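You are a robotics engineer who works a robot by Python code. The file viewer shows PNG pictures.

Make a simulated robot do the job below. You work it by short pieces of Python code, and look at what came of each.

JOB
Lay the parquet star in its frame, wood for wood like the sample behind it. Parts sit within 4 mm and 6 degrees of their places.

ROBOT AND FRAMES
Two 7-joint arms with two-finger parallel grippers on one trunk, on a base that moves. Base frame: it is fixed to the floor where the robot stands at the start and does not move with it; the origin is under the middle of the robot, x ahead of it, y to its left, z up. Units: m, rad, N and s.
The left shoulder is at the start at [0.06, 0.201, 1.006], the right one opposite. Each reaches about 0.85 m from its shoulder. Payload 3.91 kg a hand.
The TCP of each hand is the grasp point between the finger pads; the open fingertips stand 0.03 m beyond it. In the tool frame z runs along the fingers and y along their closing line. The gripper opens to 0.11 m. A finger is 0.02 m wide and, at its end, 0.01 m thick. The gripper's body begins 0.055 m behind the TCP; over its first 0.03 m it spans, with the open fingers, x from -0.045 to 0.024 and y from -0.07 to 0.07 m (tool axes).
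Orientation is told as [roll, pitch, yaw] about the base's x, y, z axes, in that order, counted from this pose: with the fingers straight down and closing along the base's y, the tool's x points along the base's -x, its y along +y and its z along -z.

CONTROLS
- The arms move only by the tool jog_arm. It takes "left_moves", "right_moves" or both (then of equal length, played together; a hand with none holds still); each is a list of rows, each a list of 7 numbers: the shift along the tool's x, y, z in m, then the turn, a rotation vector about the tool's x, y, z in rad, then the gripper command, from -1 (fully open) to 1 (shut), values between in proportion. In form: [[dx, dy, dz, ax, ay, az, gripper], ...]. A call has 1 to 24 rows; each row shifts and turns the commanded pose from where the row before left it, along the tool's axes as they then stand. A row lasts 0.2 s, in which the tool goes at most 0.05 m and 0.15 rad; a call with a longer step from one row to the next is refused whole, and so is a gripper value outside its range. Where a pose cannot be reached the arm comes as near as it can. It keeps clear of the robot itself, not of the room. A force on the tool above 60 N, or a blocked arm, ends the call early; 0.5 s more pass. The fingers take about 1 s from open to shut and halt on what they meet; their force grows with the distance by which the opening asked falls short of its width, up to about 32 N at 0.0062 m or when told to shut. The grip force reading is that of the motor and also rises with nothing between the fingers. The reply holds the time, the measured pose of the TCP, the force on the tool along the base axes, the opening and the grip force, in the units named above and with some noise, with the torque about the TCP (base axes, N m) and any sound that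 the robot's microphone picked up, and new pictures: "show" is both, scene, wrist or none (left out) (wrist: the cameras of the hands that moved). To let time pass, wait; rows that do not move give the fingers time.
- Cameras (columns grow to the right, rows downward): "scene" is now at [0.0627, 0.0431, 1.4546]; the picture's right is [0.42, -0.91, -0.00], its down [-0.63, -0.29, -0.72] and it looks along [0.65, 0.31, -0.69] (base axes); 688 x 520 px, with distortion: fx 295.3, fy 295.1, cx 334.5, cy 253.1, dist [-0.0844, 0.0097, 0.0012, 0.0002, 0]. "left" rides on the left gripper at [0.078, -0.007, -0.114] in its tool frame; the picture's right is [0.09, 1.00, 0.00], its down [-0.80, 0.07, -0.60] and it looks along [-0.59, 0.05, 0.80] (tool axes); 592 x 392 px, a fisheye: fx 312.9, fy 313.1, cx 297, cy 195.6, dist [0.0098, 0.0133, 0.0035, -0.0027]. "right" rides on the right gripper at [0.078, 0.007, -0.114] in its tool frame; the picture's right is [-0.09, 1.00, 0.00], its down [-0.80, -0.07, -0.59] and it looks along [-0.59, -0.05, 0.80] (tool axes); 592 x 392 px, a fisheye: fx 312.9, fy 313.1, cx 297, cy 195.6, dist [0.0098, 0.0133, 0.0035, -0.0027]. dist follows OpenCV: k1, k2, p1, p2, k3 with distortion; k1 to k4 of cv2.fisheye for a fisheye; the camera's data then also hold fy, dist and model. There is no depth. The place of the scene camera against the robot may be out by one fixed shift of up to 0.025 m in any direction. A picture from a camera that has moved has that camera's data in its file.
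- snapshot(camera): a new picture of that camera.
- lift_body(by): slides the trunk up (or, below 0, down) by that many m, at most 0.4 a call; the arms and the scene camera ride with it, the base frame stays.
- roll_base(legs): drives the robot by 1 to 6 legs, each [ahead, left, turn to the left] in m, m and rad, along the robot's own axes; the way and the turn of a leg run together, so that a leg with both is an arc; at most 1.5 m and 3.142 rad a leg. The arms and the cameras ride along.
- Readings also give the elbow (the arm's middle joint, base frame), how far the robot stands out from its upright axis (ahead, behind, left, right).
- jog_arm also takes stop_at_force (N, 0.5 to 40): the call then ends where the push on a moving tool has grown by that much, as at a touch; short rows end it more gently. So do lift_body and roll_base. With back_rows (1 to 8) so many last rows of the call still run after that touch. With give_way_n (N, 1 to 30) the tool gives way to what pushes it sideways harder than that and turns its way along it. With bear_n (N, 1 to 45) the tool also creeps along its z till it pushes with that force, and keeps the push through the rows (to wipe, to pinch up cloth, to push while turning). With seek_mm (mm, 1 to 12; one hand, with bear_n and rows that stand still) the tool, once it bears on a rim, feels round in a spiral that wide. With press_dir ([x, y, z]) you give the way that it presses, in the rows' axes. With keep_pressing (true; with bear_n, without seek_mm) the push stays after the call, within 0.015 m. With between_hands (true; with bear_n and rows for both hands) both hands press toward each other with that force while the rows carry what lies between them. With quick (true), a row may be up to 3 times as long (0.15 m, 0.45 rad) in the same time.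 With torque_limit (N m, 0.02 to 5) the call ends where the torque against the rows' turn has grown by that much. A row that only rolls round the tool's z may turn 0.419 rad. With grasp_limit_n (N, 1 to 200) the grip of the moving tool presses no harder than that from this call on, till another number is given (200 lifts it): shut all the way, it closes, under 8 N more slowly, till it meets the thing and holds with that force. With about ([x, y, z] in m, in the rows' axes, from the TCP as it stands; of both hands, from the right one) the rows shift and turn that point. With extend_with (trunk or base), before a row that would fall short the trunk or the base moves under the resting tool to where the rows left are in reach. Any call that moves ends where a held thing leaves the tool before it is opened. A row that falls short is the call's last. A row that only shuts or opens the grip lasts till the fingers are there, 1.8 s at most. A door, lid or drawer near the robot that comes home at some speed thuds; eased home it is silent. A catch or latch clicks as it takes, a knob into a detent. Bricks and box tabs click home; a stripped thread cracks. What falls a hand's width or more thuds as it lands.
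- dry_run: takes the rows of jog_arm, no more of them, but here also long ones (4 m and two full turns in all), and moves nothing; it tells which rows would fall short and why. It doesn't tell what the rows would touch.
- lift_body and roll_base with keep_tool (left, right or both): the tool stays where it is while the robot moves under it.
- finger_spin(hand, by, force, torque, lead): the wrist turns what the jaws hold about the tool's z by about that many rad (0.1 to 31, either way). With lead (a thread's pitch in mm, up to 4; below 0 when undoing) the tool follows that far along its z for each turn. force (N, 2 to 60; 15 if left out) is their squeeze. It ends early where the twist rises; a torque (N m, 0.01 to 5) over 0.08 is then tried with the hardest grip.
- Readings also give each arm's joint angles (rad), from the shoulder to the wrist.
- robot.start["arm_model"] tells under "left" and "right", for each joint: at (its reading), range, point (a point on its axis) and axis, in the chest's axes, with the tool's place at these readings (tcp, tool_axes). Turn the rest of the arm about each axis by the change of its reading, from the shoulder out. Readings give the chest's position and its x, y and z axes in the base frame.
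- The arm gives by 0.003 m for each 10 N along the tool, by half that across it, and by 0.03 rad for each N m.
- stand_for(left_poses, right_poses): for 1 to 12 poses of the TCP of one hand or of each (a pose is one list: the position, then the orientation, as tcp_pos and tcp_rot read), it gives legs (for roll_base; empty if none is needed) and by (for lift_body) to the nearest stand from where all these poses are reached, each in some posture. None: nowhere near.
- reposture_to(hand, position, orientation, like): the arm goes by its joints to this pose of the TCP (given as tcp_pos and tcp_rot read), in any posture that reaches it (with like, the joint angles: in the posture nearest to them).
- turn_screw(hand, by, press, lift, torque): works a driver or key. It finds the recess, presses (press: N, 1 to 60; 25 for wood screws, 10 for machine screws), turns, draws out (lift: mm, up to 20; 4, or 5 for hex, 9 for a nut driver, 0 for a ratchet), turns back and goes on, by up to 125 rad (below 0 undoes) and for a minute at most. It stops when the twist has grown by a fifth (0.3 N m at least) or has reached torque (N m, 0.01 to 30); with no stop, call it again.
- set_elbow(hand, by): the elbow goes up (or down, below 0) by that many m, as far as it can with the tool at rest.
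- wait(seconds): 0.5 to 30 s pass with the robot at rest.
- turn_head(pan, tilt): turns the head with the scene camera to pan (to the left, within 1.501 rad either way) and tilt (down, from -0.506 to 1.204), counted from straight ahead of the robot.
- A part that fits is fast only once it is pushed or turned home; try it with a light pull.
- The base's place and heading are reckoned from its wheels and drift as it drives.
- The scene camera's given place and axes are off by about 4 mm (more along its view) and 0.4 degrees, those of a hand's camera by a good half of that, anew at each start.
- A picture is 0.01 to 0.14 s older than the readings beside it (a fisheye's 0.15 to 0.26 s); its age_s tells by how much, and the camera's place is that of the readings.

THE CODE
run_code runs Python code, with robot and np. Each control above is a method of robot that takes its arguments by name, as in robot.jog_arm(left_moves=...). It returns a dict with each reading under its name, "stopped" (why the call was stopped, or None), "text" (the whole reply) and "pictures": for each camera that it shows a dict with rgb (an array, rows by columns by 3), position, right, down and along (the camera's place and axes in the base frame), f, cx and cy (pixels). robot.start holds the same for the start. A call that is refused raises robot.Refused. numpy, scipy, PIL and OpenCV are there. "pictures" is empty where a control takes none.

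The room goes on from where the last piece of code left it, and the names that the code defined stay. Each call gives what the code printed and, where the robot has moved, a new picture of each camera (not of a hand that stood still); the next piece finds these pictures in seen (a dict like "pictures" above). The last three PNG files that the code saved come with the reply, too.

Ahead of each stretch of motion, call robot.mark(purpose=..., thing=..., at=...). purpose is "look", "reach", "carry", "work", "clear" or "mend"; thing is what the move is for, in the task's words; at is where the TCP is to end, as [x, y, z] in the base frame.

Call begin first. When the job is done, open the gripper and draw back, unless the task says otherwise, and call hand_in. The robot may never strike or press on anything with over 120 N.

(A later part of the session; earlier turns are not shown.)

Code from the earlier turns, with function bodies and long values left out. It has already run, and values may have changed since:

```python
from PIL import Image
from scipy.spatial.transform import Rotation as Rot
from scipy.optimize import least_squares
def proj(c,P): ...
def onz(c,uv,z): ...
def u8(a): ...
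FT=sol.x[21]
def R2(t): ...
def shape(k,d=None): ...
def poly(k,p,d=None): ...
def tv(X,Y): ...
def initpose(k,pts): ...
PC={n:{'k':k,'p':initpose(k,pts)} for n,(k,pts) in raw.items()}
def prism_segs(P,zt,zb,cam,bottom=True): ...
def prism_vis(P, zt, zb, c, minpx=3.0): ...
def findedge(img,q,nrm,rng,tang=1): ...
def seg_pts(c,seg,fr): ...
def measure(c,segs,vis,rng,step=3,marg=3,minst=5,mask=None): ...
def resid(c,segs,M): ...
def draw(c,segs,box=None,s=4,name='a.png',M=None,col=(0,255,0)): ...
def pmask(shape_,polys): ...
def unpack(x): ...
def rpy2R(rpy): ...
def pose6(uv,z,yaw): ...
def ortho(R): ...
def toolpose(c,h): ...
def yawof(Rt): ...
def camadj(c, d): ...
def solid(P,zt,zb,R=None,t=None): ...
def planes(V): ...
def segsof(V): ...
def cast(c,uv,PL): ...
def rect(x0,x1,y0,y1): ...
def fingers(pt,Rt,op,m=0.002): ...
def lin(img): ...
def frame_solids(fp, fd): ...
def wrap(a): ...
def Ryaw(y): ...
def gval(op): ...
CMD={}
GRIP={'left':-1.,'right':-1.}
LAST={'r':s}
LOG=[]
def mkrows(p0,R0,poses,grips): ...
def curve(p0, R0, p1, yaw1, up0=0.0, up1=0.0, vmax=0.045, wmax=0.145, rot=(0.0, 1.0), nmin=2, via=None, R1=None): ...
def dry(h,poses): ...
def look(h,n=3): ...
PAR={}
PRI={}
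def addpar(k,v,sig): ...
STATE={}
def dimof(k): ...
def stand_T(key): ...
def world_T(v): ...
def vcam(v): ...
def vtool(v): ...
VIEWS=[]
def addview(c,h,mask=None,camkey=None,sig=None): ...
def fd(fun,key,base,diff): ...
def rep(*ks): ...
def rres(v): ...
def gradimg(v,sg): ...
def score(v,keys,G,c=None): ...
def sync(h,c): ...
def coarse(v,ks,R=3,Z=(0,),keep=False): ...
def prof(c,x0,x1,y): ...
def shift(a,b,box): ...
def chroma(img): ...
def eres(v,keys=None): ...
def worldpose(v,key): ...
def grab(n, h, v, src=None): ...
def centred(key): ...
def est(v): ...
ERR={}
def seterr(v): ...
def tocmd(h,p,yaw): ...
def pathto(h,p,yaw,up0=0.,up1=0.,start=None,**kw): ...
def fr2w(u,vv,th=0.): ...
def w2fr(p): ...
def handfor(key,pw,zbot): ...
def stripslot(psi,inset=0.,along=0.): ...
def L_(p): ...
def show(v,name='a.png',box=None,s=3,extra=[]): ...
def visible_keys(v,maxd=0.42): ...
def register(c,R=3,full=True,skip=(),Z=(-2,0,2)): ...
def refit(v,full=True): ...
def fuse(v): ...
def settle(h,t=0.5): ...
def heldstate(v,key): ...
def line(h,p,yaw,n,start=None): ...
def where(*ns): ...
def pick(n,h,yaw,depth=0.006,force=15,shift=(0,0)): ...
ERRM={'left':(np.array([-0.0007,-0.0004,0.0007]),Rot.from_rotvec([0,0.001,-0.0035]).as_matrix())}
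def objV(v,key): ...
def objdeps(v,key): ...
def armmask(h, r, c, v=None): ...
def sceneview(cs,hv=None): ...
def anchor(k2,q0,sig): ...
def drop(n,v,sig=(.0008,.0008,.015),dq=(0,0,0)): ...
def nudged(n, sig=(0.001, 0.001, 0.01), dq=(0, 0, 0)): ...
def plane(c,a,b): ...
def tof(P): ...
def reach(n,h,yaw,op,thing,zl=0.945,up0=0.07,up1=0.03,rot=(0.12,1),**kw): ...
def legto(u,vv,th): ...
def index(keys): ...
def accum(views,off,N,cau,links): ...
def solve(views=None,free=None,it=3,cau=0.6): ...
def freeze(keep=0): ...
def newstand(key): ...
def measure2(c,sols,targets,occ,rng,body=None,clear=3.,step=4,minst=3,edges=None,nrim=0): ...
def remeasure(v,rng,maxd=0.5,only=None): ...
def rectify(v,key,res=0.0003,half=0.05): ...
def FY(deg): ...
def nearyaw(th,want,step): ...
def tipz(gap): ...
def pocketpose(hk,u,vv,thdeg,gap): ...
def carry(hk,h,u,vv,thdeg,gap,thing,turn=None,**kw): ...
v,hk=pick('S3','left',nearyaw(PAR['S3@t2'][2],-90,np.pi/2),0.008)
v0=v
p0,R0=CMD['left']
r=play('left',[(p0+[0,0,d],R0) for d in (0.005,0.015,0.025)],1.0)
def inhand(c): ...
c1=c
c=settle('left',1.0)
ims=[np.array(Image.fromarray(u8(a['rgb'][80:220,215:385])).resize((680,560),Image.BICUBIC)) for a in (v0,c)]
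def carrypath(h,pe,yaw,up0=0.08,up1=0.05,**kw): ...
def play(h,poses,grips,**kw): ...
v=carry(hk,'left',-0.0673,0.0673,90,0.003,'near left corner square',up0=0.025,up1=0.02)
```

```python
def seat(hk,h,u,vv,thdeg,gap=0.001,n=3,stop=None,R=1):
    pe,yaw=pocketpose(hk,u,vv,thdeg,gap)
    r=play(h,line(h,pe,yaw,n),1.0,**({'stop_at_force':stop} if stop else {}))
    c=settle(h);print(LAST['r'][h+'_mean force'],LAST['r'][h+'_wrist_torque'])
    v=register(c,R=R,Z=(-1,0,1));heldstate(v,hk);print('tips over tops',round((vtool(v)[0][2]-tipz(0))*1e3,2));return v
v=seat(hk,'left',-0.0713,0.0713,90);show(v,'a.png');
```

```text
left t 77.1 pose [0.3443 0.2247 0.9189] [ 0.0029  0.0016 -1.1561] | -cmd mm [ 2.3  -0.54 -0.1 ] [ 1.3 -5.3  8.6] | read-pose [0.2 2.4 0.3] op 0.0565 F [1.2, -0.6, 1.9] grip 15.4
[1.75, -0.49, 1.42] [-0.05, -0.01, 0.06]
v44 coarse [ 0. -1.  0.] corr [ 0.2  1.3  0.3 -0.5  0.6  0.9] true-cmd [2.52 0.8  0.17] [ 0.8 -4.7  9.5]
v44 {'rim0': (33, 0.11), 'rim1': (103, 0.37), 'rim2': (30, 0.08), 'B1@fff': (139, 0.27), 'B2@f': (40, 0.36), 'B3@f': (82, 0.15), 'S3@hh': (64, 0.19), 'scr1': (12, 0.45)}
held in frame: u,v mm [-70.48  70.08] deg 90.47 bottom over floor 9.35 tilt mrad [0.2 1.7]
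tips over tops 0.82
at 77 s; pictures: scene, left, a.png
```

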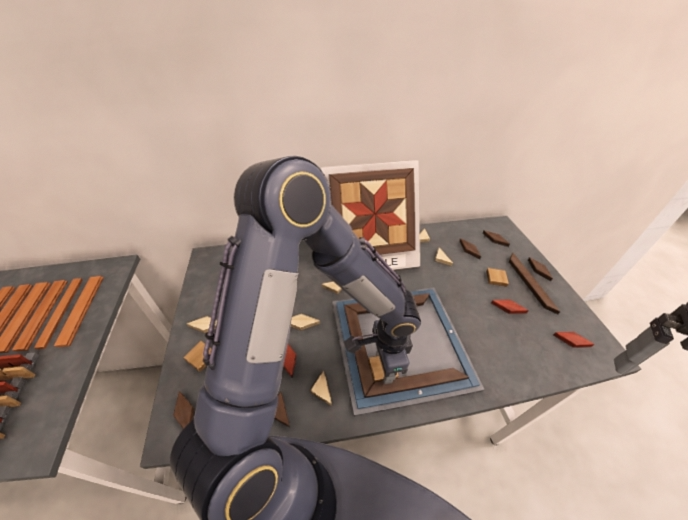

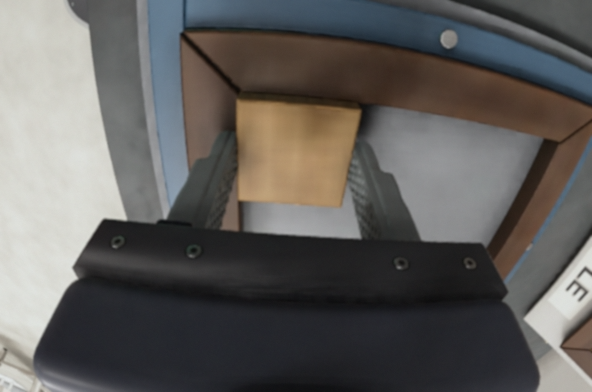

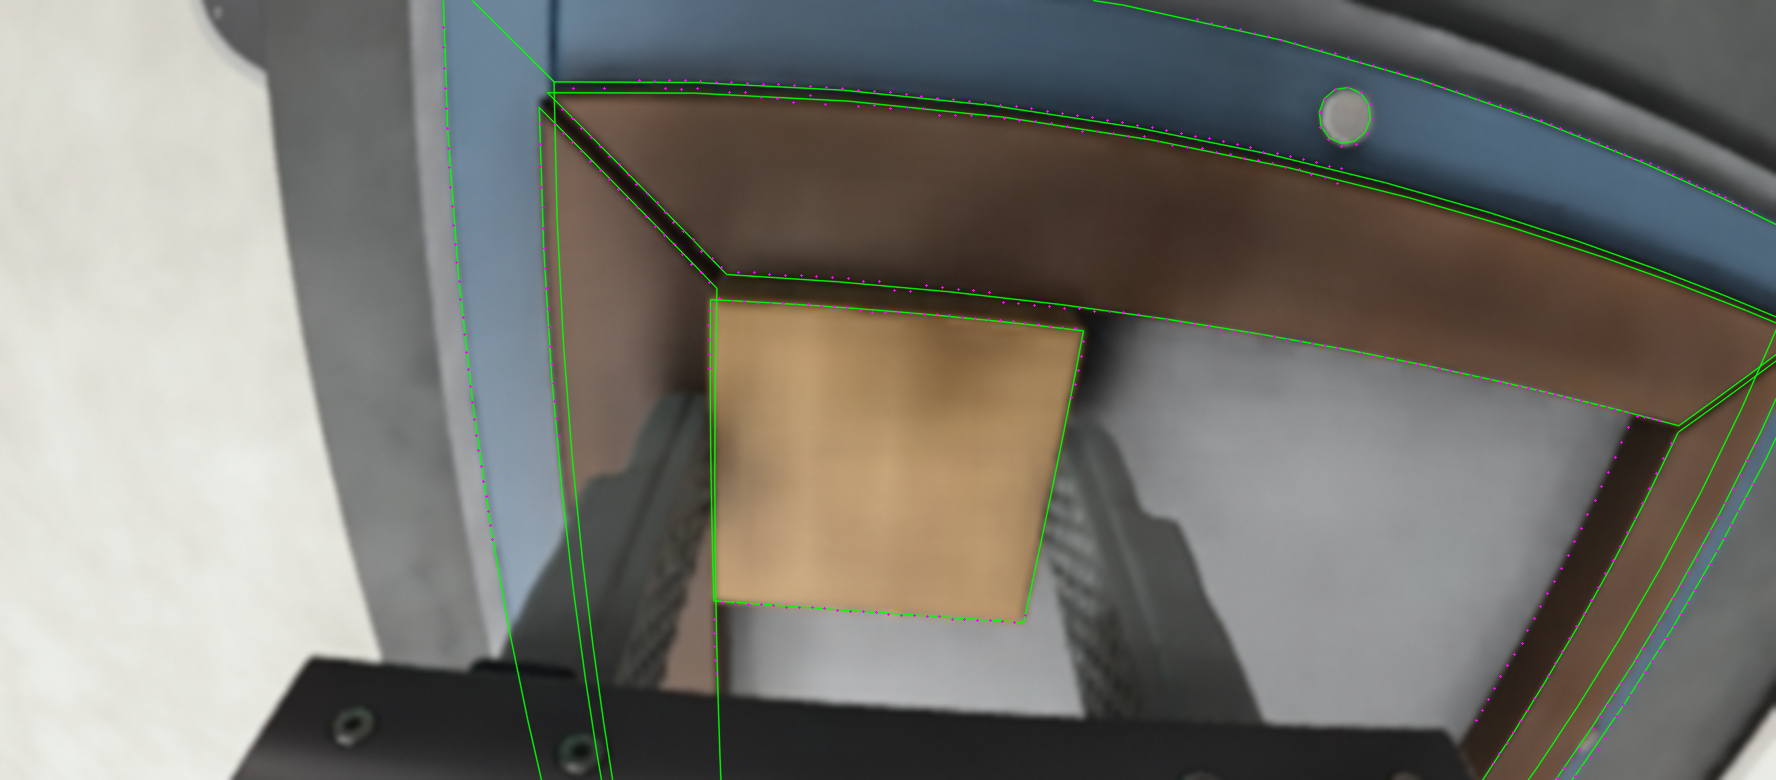

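```python
TIP={'left':0.031,'right':0.031}
CUR={'h':'left'}
def tipz(gap): return PAR['z'][2]+PAR['z'][1]+gap+TIP[CUR['h']]
ERR['left']=(ERR['left'][0]*0.5+np.array([1.33,1.43,0.0])*0.5e-3,Rot.from_rotvec([0,-0.004,0.006]).as_matrix())
pe,yaw=pocketpose(hk,-0.0713,0.0713,90,0.0012)
path=line('left',pe,yaw,2)
r=play('left',path+[path[-1]]*2,1.0);print(r['left_mean force'],r['left_wrist_torque'])
def release(n,h,v,op,thing,q=None):
    k2=drop(n,v,(.002,.002,.04))
    if q is not None: PAR[k2][:]=fr2w(q[0],q[1],np.radians(q[2]))
    robot.mark(purpose='clear',thing=thing,at=L_(CMD[h][0]+[0,0,0.03]))
    r=play(h,[CMD[h]],gval(op));c=look(h)
    v=addview(c,h);fuse(v);v['skip']={k2};coarse(v,visible_keys(v),1,(-1,0,1))
    for rng in (2.5,2): remeasure(v,rng);solve([v],[v['id']],cau=1,it=2)
    v['skip']=set()
    for rng in (4,3): remeasure(v,rng,only=[k2]);solve([v],[k2],cau=1.5,it=2)
    remeasure(v,2);refit(v);seterr(v);rres(v);where(n);return v
v=release('S3','left',v,0.068,'near left corner square',(-0.071,0.071,90));show(v,'a.png');
```

```text
[3.42, -0.95, -0.54] [0.0, -0.15, 0.11]
left t 78.8 pose [0.3429 0.2272 0.9206] [-0.0015  0.0016 -1.1621] | -cmd mm [1.55 1.42 0.11] [ 0.4 -1.9  7.4] | read-pose [-0.9  0.2 -0.6] op 0.0678 F [-0.1, -0.1, 0.1] grip 0.0
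v45 {'rim0': (33, 0.08), 'rim1': (114, 0.34), 'rim2': (25, 0.05), 'B1@fff': (128, 0.23), 'B2@f': (56, 0.31), 'B3@f': (83, 0.2), 'S3@f': (55, 0.12), 'scr1': (12, 0.56)}
S3@f [-69.06  69.76] 89.0 +- [0.22 0.21 0.22]
at 79 s; pictures: scene, left, a.png
```

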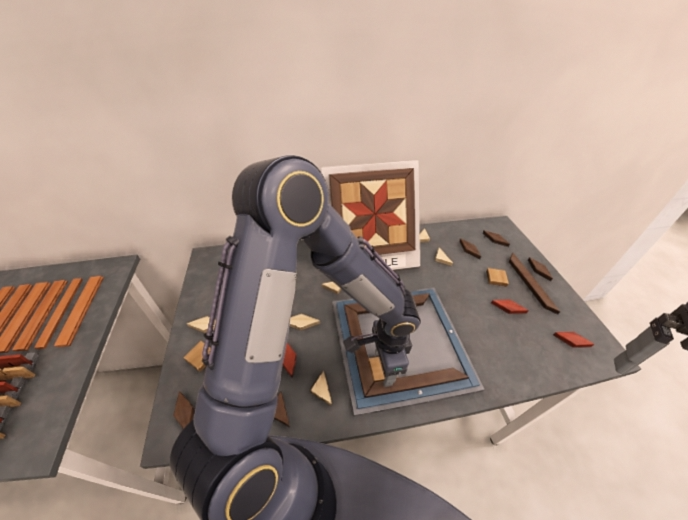

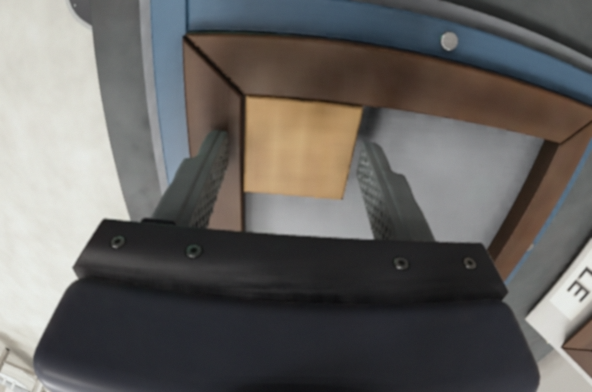

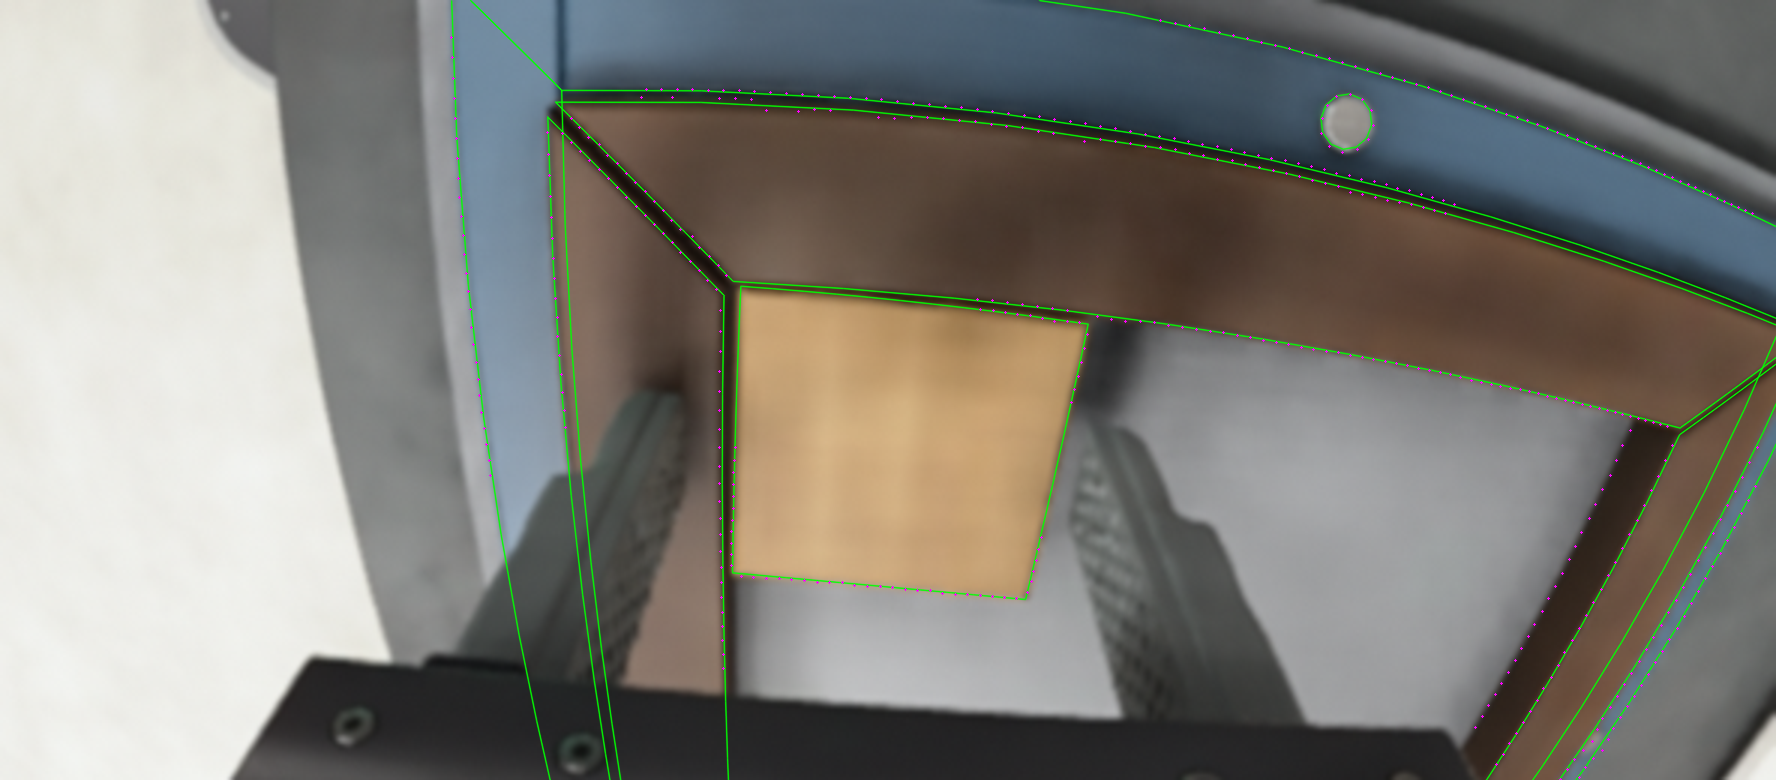

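```python
freeze(2)
ERRM['left']=(np.array([0.0003,0.0018,0.0003]),Rot.from_rotvec([-0.002,-0.002,0.005]).as_matrix())
def pick(n,h,yaw,depth=0.0075,force=15,shift=(0,0)):
    p=PAR[STATE[n]];z=PAR['z'];pe=np.r_[p[:2]+R2(yaw)@shift,z[0]+z[1]+TIP[h]-depth]
    path=pathto(h,pe,yaw,0,min(0.03,0.4*(CMD[h][0][2]-pe[2])),vmax=0.025)
    r=play(h,path+[path[-1]]*2,[GRIP[h]]*(len(path)+1)+[1.0],grasp_limit_n=force)
    return gripview(n,h)
def gripview(n,h):
    c=look(h);v=addview(c,h);fuse(v);v['skip']={STATE[n]}
    ks=visible_keys(v);b=coarse(v,ks,2,(-1.5,0,1.5)) if ks else 0
    for rng in (3,2):
        remeasure(v,rng);solve([v],[v['id']],cau=rng/2.5,it=2)
    v['skip']=set();key=grab(n,h,v);centred(key);PAR[key][1:3]=PRI[key][0][1:3]
    remeasure(v,3);solve([v],[v['id'],key],cau=1.5);remeasure(v,2);refit(v);seterr(v)
    print('true-cmd',np.round(ERR[h][0]*1e3,2),np.round(Rot.from_matrix(ERR[h][1]).as_rotvec()*1e3,1));rres(v)
    q=PAR[key];print(key,'x,y mm',np.round(q[:2]*1e3,2),'deg',round(np.degrees(q[2]),2),'depth',round((TIP[h]+q[3])*1e3,2),'tilt',np.round(q[4:]*1e3,1))
    return v,key
yaw=nearyaw(PAR['S2@t'][2],-90,np.pi/2)
v=reach('S2','left',yaw,0.076,'far left corner square',up0=0.05,up1=0.02);where('S2')
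v,hk=pick('S2','left',nearyaw(PAR['S2@t'][2],-90,np.pi/2));show(v,'a.png');
```

```text
13 every row is in reach
left t 83.1 pose [0.6117 0.622  0.9454] [-0.0066 -0.0031 -1.2227] | -cmd mm [-1.42  0.68  0.5 ] [-7.7  3.3  3.5] | read-pose [ 1.5 -1.2  0.6] op 0.0755 F [0.2, -0.2, -0.5] grip 0.0
[0.595, 1.021, 0.239, 0.761, -0.541, 1.248, -1.379]
v46 coarse [ 0.  0. -2.] corr [ 0.9 -0.4 -0.   2.  -1.7 -1.9] true-cmd [-0.47  0.28  0.47] [-5.7  1.6  1.6]
v46 {'rim1': (28, 0.13), 'xD2@t': (55, 0.17), 'B1@fff': (17, 0.07), 'S2@t': (99, 0.11)}
S2@t [333.49 326.86] 86.74 +- [0.3  0.27 0.13]
left t 85.8 pose [0.6118 0.6237 0.9016] [ 0.004   0.0035 -1.2165] | -cmd mm [-2.18  1.01  1.94] [-1.6 -0.9  6.6] | read-pose [-0.4  0.3 -1. ] op 0.057 F [-0.4, -0.6, 0.0] grip 15.6
true-cmd [-1.4   1.15  0.84] [-0.6 -2.2  5.8]
v47 {'rim1': (18, 0.19), 'xD2@t': (49, 0.14), 'B1@fff': (14, 0.21), 'S2@h': (89, 0.24)}
S2@h x,y mm [1.23 0.07] deg 179.97 depth 7.15 tilt [-5.6 -2.8]
at 86 s; pictures: scene, left, a.png
```

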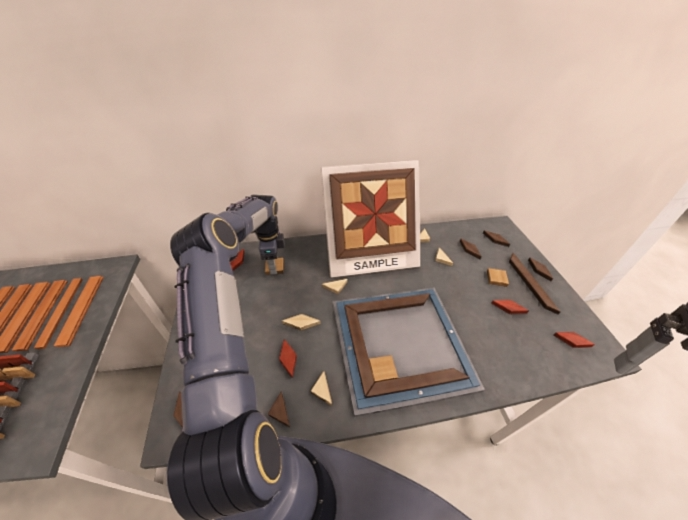

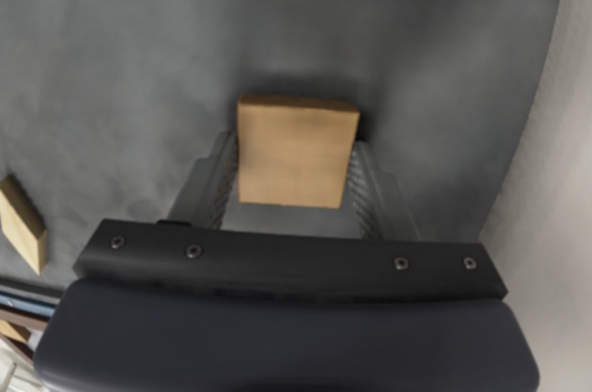

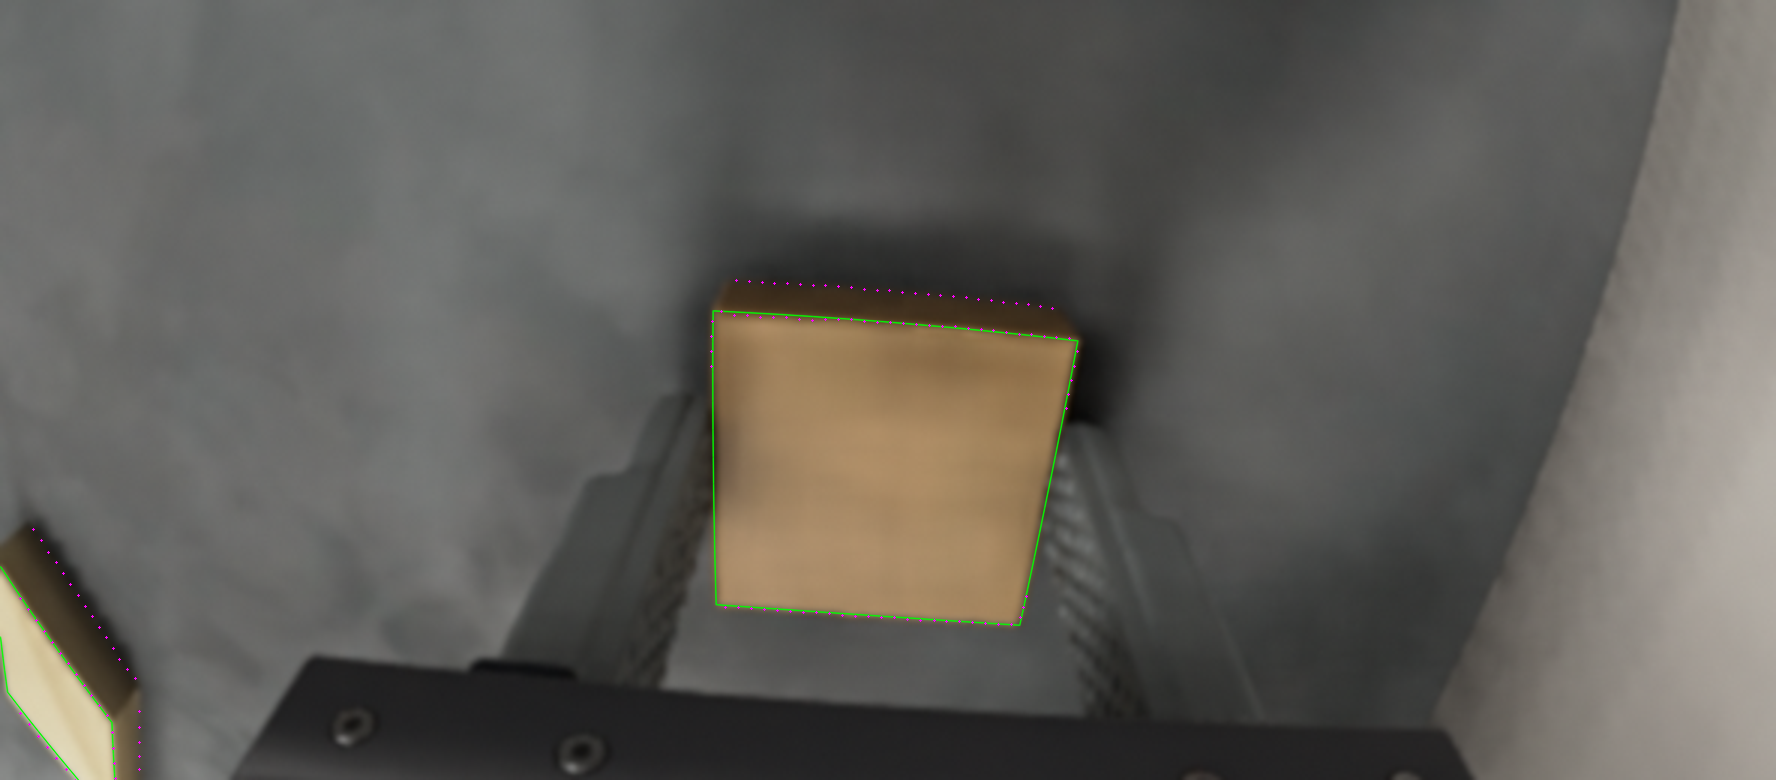

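```python
v=carry(hk,'left',0.0673,0.0673,90,0.002,'far left corner square',up0=0.05,up1=0.02);show(v,'b.png');
```

```text
16 every row is in reach
STOPPED: stopped in row 8 (left hand): the held thing left the tool; the commanded pose is now the measured one
Traceback (most recent call last):
  File "code53", line 2, in <module>
    v=carry(hk,'left',0.0673,0.0673,90,0.002,'far left corner square',up0=0.05,up1=0.02);show(v,'b.png');
  File "code44", line 10, in carry
    r=play(h,path,1.0);c=settle(h);print(LAST['r'][h+'_mean force'],LAST['r'][h+'_wrist_torque'],r[h+'_joint angles'])
  File "code49", line 19, in play
    if 'left the tool' in r['stopped']: raise RuntimeError('part lost')
                                        ^^^^^^^^^^^^^^^^^^^^^^^^^^^^^^^
RuntimeError: part lost
at 88 s; pictures: scene, left
```

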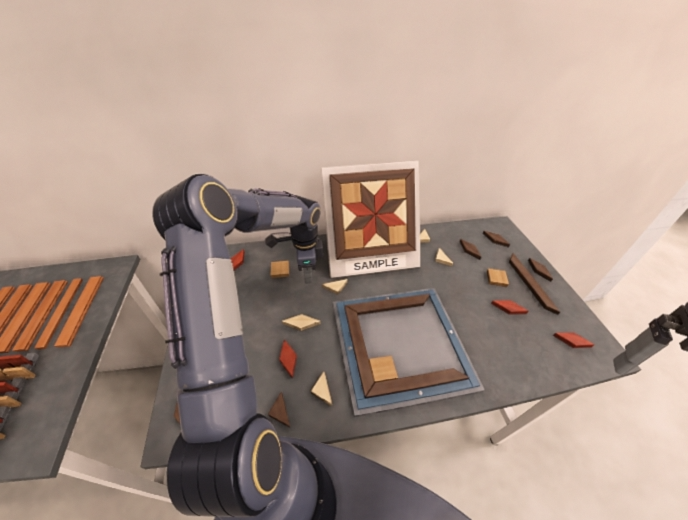

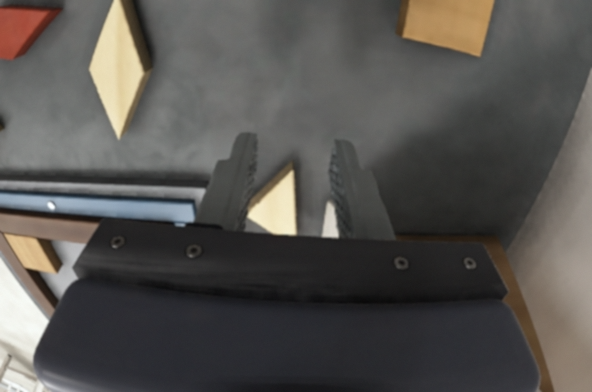

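```python
r=LAST['jog'];print(r['text'])
print([ (round(l['op']*1e3,1)) for l in LOG])
CMD['left']=(np.array(r['left_tcp_pos']),rpy2R(r['left_tcp_rot']))
addpar('S2@t2',PAR['S2@t']+np.r_[R2(FT)@[-0.017,-0.017],0],[.01,.01,.2]);STATE['S2']='S2@t2'
c=settle('left');v=register(c,skip=['S2@t2'])
P=onz(vcam(v),[(403,38),(480,56)],PAR['z'][0]+PAR['z'][1]);e=P[1,:2]-P[0,:2];print(np.linalg.norm(e));e/=np.linalg.norm(e)
cen=P[:,:2].mean(0)+0.0286*np.array([-e[1],e[0]]);addpar('S2@t2',np.r_[cen,np.arctan2(e[1],e[0])+np.pi/2],[.004,.004,.1])
v['skip']=set()
for rng in (4,2): remeasure(v,rng);solve(it=2)
where('S2','T2');show(v,'a.png');
```

```text
time_s: 87.7
left_tcp_pos: [0.5553, 0.4826, 0.9527]
left_tcp_rot: [0.011, 0.006, -1.196]
left_ft_force: [1.1, -0.6, 0.2]
left_wrist_torque: [0.01, -0.02, -0.03]
left_opening: 0.0358
left_gripper_force: 0.0
left_joint angles: [0.431, 0.805, 0.232, 1.335, -0.621, 0.997, -0.948]
left_elbow: [0.2959, 0.5476, 1.33]
right_tcp_pos: [0.2275, -0.1016, 1.2727]
right_tcp_rot: [0.0, 0.003, -0.188]
right_ft_force: [0.1, -1.0, 0.0]
right_wrist_torque: [-0.01, 0.03, -0.02]
right_opening: 0.11
right_gripper_force: 0.0
right_joint angles: [-0.241, -0.103, -0.056, 1.663, -0.351, 1.644, 0.171]
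right_elbow: [-0.0873, -0.0985, 1.455]
left joints allow a turn about the tool's z of: [2.269, -4.887]
trunk travel left (down, up): [-0.587, 0.003]
robot x, y, heading: [-0.0518, 0.2298, -0.189]
stands out: [0.607, 0.287, 0.453, 0.39]
chest position: [-0.0498, 0.2264, 1.1416]
chest axes: [[0.9823, -0.1871, -0.0018], [0.1871, 0.9823, -0.0006], [0.0018, 0.0003, 1.0]]
head pan, tilt: [0.438, 0.768]
stopped in row 8 (left hand): the held thing left the tool; the commanded pose is now the measured one
[55.4, 55.4, 28.8, 28.8, 28.8, 28.8, 28.8, 28.8, 39.7, 50.1, 29.0, 29.0, 29.0, 29.0, 29.0, 40.3, 49.8, 29.0, 29.0, 29.0, 45.2, 45.2, 110.0, 76.2, 56.8, 20.7, 76.7, 56.6, 56.6, 56.6, 56.6, 56.5, 67.8, 75.5, 57.0]
left t 89.6 pose [0.5543 0.4825 0.9543] [ 0.0048  0.0046 -1.1963] | -cmd mm [-1.03 -0.15  1.58] [-3.6  5.2 -0.2] | read-pose [ 1.1  0.7 -1.7] op 0.0 F [0.0, 0.4, 0.5] grip 0.0
v48 coarse [0. 1. 2.] corr [ 0.6  0.5 -0.4  1.4  0.5 -0.6] true-cmd [-0.45  0.37  1.21] [-2.2  5.8 -0.8]
v48 {'rim1': (63, 0.21), 'xD2@t': (91, 0.17), 'B1@fff': (32, 0.13), 'R1@t': (33, 0.15), 'B2@f': (15, 0.16), 'S3@f': (18, 0.33), 'scr1': (8, 0.17)}
0.05688017605999076
S2@t2 [317.14 309.41] 87.99 +- [0.43 0.37 0.36]
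T2@t [210.79 140.45] 95.71 +- [0.21 0.23 0.15]
at 90 s; pictures: scene, left, a.png
```

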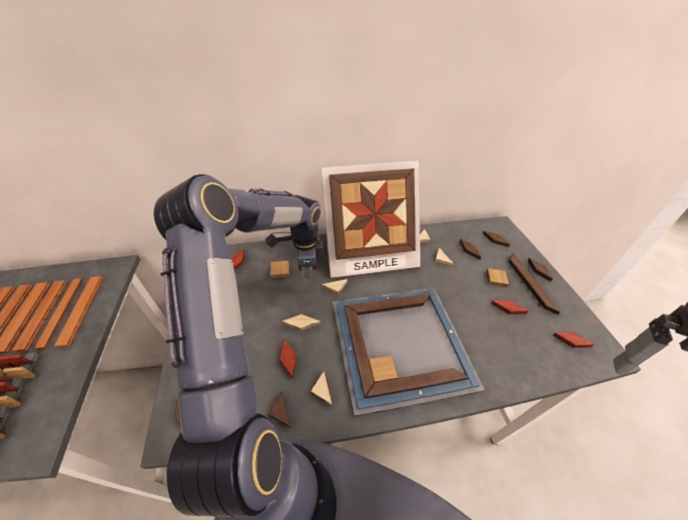

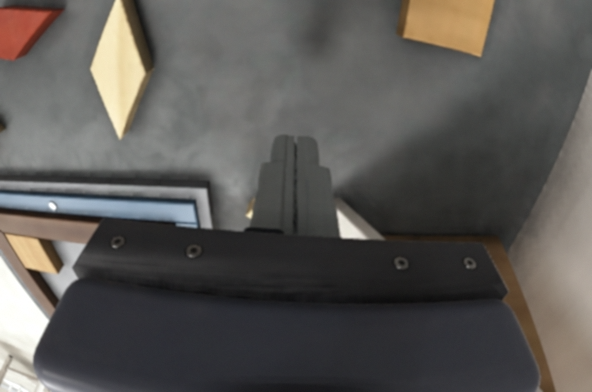

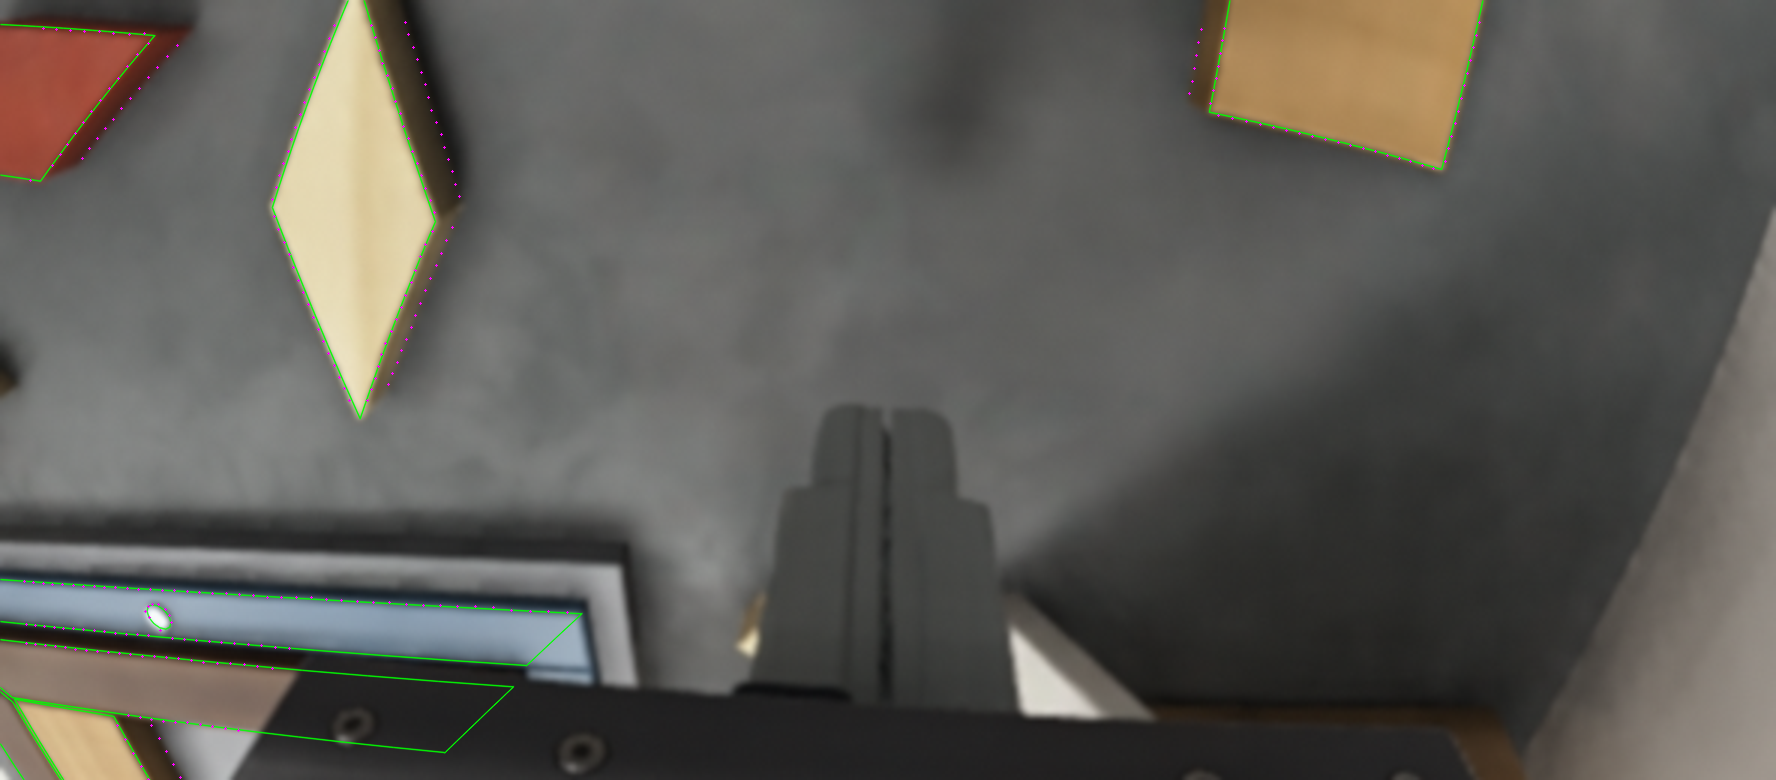

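```python
WID={'B':0.0292,'S':0.0572,'D':0.0402,'T':0.0396}
def pick(n,h,yaw,depth=0.009,short=0.0045,shift=(0,0)):
    p=PAR[STATE[n]];z=PAR['z'];pe=np.r_[p[:2]+R2(yaw)@shift,z[0]+z[1]+TIP[h]-depth]
    path=pathto(h,pe,yaw,0,min(0.03,0.4*(CMD[h][0][2]-pe[2])),vmax=0.025)
    r=play(h,path+[path[-1]]*2,[GRIP[h]]*(len(path)+1)+[gval(WID[PC[n]['k']]-short)],grasp_limit_n=200)
    return gripview(n,h)
def carrypath(h,pe,yaw,up0=0.02,up1=0.02,**kw):
    ERR[h]=ERRM.get(h,ERR[h]);kw.setdefault('rot',(0.03,0.88));kw.setdefault('vmax',0.036)
    p0,R0=CMD[h];path=[(p0+[0,0,d],R0) for d in (0.004,0.013,0.026)]
    path+=pathto(h,pe+[0,0,0.024],yaw,up0,up1,start=path[-1],**kw)
    for dz in (0.012,0.004,0): path.append(tocmd(h,pe+[0,0,dz],yaw))
    return path
def carry(hk,h,u,vv,thdeg,gap,thing,turn=None,**kw):
    pe,yaw=pocketpose(hk,u,vv,thdeg,gap)
    path=carrypath(h,pe,yaw,turn=turn,**kw);d=dry(h,path)['text'];print(len(path),d)
    assert d.startswith('every')
    robot.mark(purpose='carry',thing=thing,at=L_([pe[0],pe[1],tipz(0.001)]))
    r=play(h,path,GRIP[h]);c=settle(h);print(LAST['r'][h+'_mean force'],LAST['r'][h+'_wrist_torque'],r[h+'_joint angles'])
    v=register(c);heldstate(v,hk);print('tips over tops',round((vtool(v)[0][2]-tipz(0))*1e3,2));return v
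def seat(hk,h,u,vv,thdeg,gap=0.001,n=3,stop=None,R=1):
    pe,yaw=pocketpose(hk,u,vv,thdeg,gap)
    r=play(h,line(h,pe,yaw,n),GRIP[h],**({'stop_at_force':stop} if stop else {}))
    c=settle(h);f=LAST['r'][h+'_mean force'];print('F u,v,z',np.round(R2(-PAR['frame'][2])@f[:2],2),f[2],LAST['r'][h+'_wrist_torque'])
    v=register(c,R=R,Z=(-1,0,1));heldstate(v,hk);print('tips over tops',round((vtool(v)[0][2]-tipz(0))*1e3,2));return v
ERRM['left']=ERR['left'];p=PAR['S2@t2'];yaw=nearyaw(p[2],-90,np.pi/2)
path=pathto('left',[p[0],p[1],0.945],yaw,0,0.01,vmax=0.03);d=dry('left',path)['text'];print(len(path),d)
robot.mark(purpose='mend',thing='far left corner square',at=L_([p[0],p[1],0.898]))
r=play('left',path,gval(0.076));c=settle('left');v=register(c);where('S2')
assert v['op']>0.073
v,hk=pick('S2','left',nearyaw(PAR['S2@t2'][2],-90,np.pi/2));show(v,'a.png');
```

```text
6 every row is in reach
left t 91.8 pose [0.6054 0.6012 0.9426] [ 6.0000e-04 -1.3000e-03 -1.1976e+00] | -cmd mm [-0.32  1.03 -1.37] [-3.8  4.6  1. ] | read-pose [-0.1  0.2 -0.1] op 0.0761 F [0.1, 0.3, -0.2] grip 0.1
v49 coarse [-1.  0.  0.] corr [-0.7  0.2  0.3  0.9  0.3 -1. ] true-cmd [-0.99  1.26 -1.05] [-2.8  5.  -0. ]
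v49 {'rim1': (29, 0.13), 'xD2@t': (63, 0.14), 'B1@fff': (20, 0.1), 'S2@t2': (100, 0.12)}
S2@t2 [317.33 309.24] 88.07 +- [0.35 0.33 0.19]
left t 93.6 pose [0.6066 0.6011 0.8992] [-9.0000e-04 -1.5000e-03 -1.1973e+00] | -cmd mm [ 0.11  1.93 -0.32] [-5.   5.1  0.7] | read-pose [-0.4 -1.1  0.2] op 0.0568 F [-0.6, 0.0, 2.4] grip 19.0
true-cmd [-0.27  0.89 -0.65] [-3.7  4.4  0.6]
v50 {'rim1': (20, 0.22), 'xD2@t': (54, 0.14), 'B1@fff': (17, 0.1), 'S2@hh': (91, 0.29)}
S2@hh x,y mm [-0.74  0.04] deg 179.95 depth 8.67 tilt [-0.3  1.3]
at 94 s; pictures: scene, left, a.png
```

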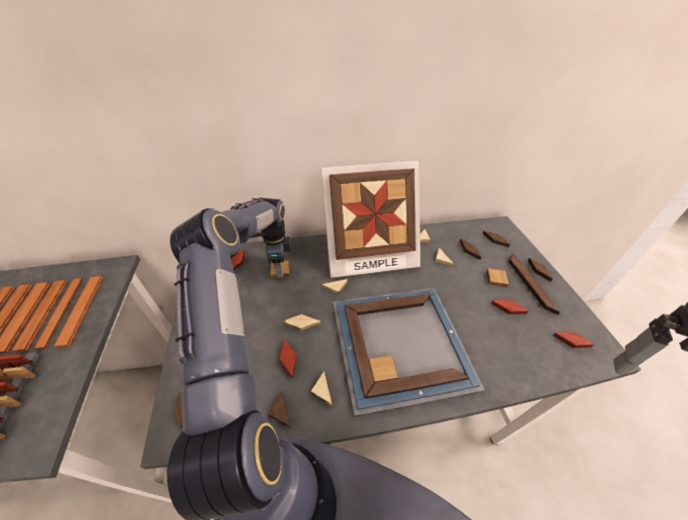

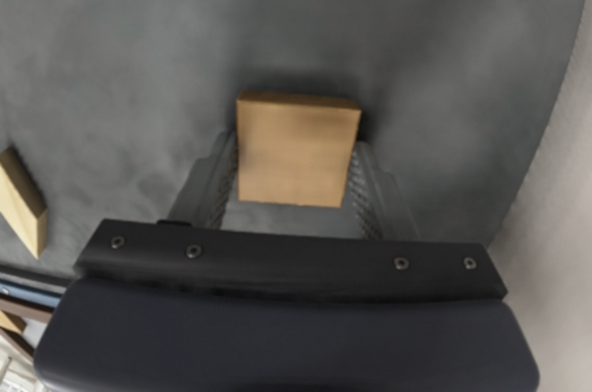

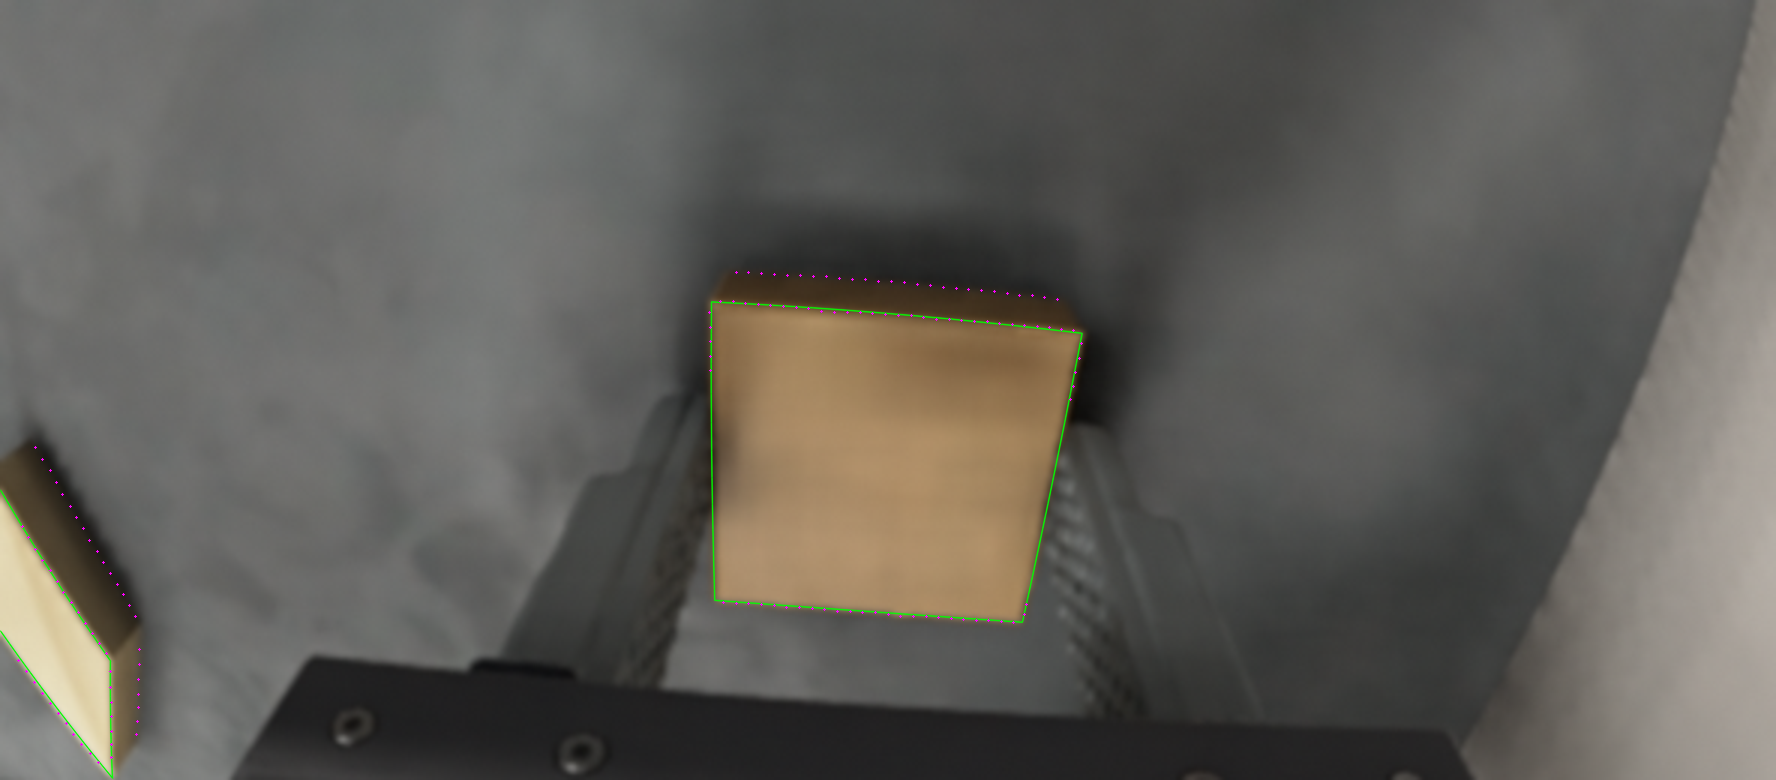

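```python
ERRM['left']=(np.array([-0.0003,0.0008,-0.0003]),Rot.from_rotvec([-0.002,0.003,0.0]).as_matrix())
v=carry(hk,'left',0.0673,0.0673,90,0.002,'far left corner square');show(v,'b.png');
```

```text
18 every row is in reach
left t 98.3 pose [0.4714 0.2791 0.9237] [-0.0047 -0.0023 -1.1685] | -cmd mm [-0.68  1.22  2.1 ] [-6.5  6.4 -4.9] | read-pose [-0.8 -0.7 -0.4] op 0.0568 F [-0.7, 0.3, -0.2] grip 17.9
[0.18, 0.09, -0.39] [0.04, 0.01, 0.0] [0.019, 0.871, 0.166, 1.634, -0.682, 0.805, -0.368]
v51 coarse [0. 1. 0.] corr [-0.5 -0.1  0.2  2.7 -1.8  1.2] true-cmd [-1.19  1.14  2.31] [-3.7  4.5 -3.7]
v51 {'rim0': (30, 0.11), 'rim1': (70, 1.22), 'rim2': (37, 0.08), 'B1@fff': (138, 0.3), 'B2@f': (77, 0.28), 'T2@t': (87, 0.15), 'B3@f': (48, 0.22), 'S2@hh': (84, 0.26), 'S3@f': (52, 0.26)}
held in frame: u,v mm [66.67 67.93] deg 89.87 bottom over floor 13.25 tilt mrad [ 2.6 -0.7]
tips over tops 4.68
at 98 s; pictures: scene, left, b.png
```

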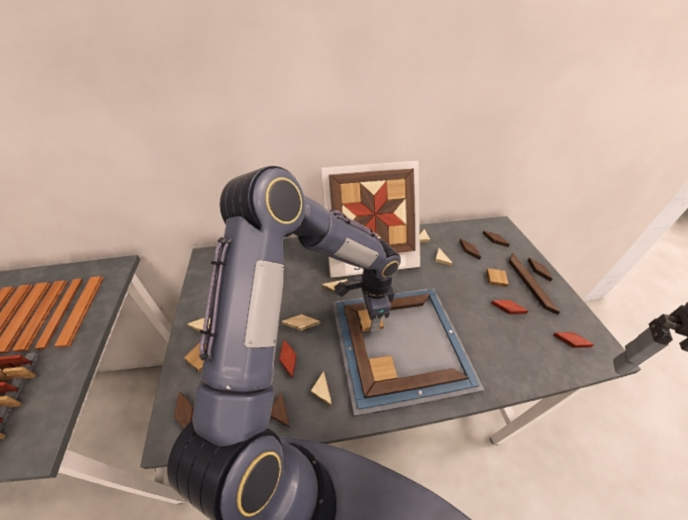

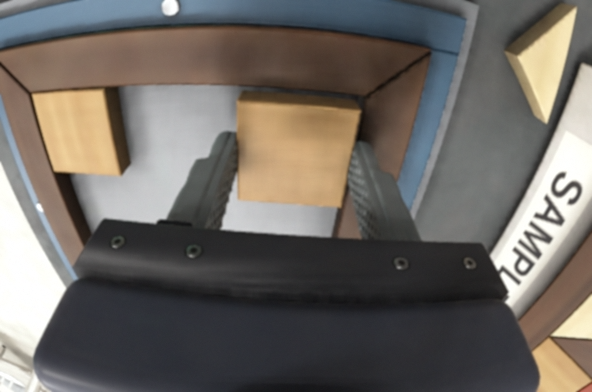

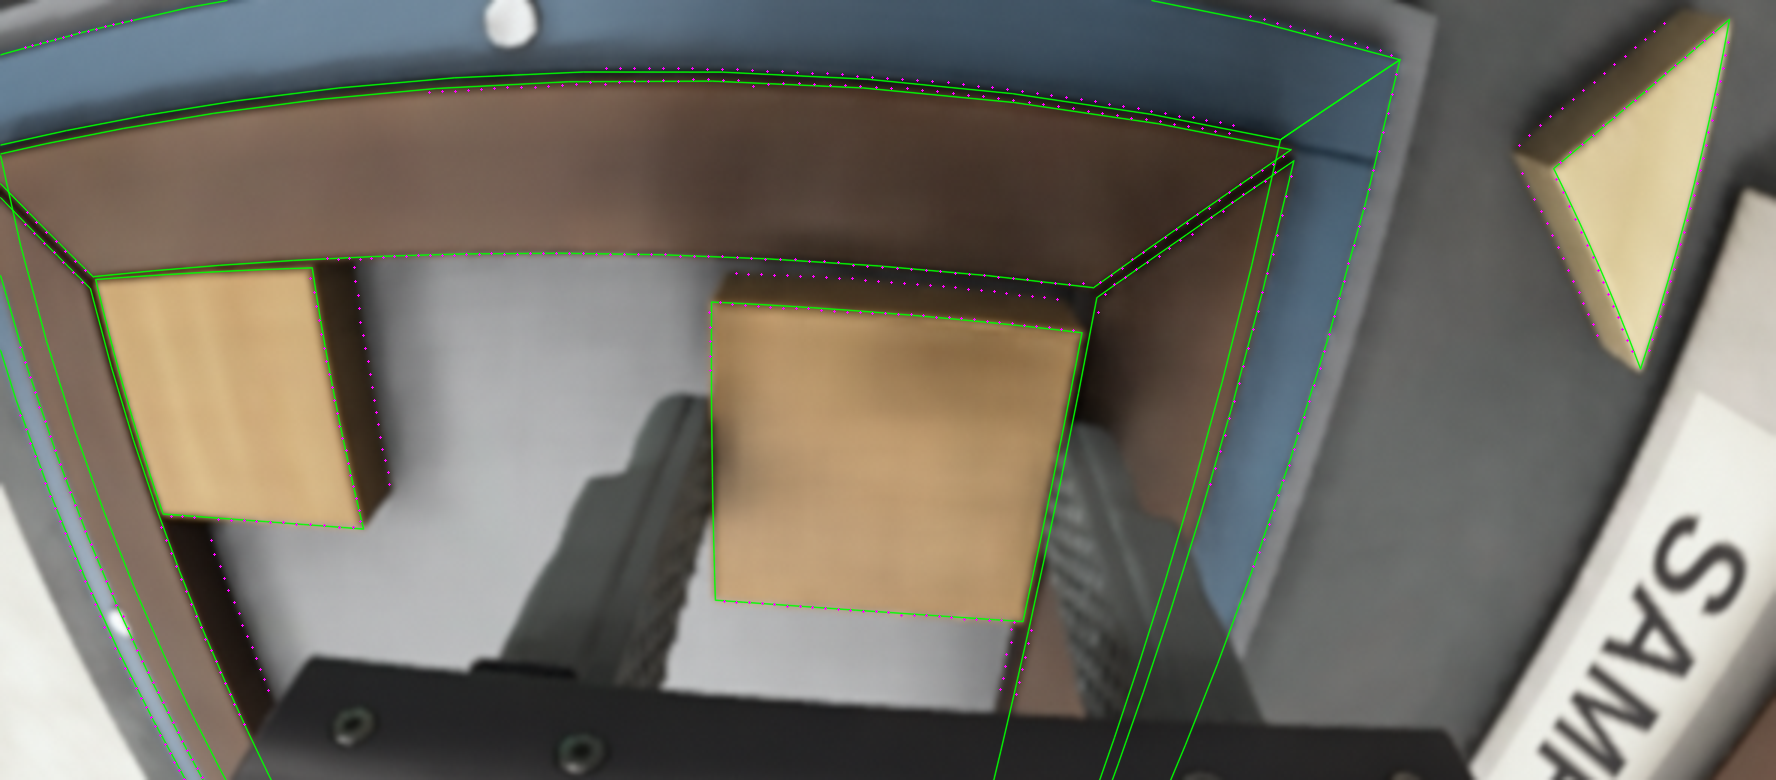

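```python
_m2=measure2
def measure2(c,sols,targets,occ,rng,body=None,clear=3.,**kw): return _m2(c,sols,targets,occ,rng,body,clear={3.:4.2,2.5:3.2}.get(clear,clear),**kw)
for w in VIEWS:
    if w['on']: remeasure(w,1.6)
solve(it=2);seterr(v);heldstate(v,hk)
v=seat(hk,'left',0.0707,0.0707,90,0.0008);show(v,'a.png');
```

```text
held in frame: u,v mm [66.65 68.11] deg 89.95 bottom over floor 13.26 tilt mrad [ 2.  -1.3]
left t 100.3 pose [0.4743 0.2831 0.92  ] [ 0.0043 -0.0016 -1.1594] | -cmd mm [-0.41  1.29  2.17] [-3.6 -0.6  3.3] | read-pose [-0.8  0.4  0. ] op 0.0568 F [1.6, 0.0, -0.8] grip 18.9
F u,v,z [ 0.05 -0.23] -0.65 [0.04, -0.03, 0.0]
v52 coarse [ 0.  1. -1.] corr [-1.2  0.3 -0.7  0.9 -0.8  0.2] true-cmd [-1.61  1.59  1.49] [-2.7 -1.4  3.6]
v52 {'rim0': (28, 0.23), 'rim1': (34, 0.18), 'rim2': (33, 0.11), 'B1@fff': (57, 0.28), 'B2@f': (68, 0.23), 'T2@t': (90, 0.15), 'B3@f': (26, 0.13), 'S2@hh': (62, 0.21), 'S3@f': (51, 0.17)}
held in frame: u,v mm [70.54 71.1 ] deg 90.43 bottom over floor 8.43 tilt mrad [-5.2 -0.5]
tips over tops -0.08
at 100 s; pictures: scene, left, a.png
```

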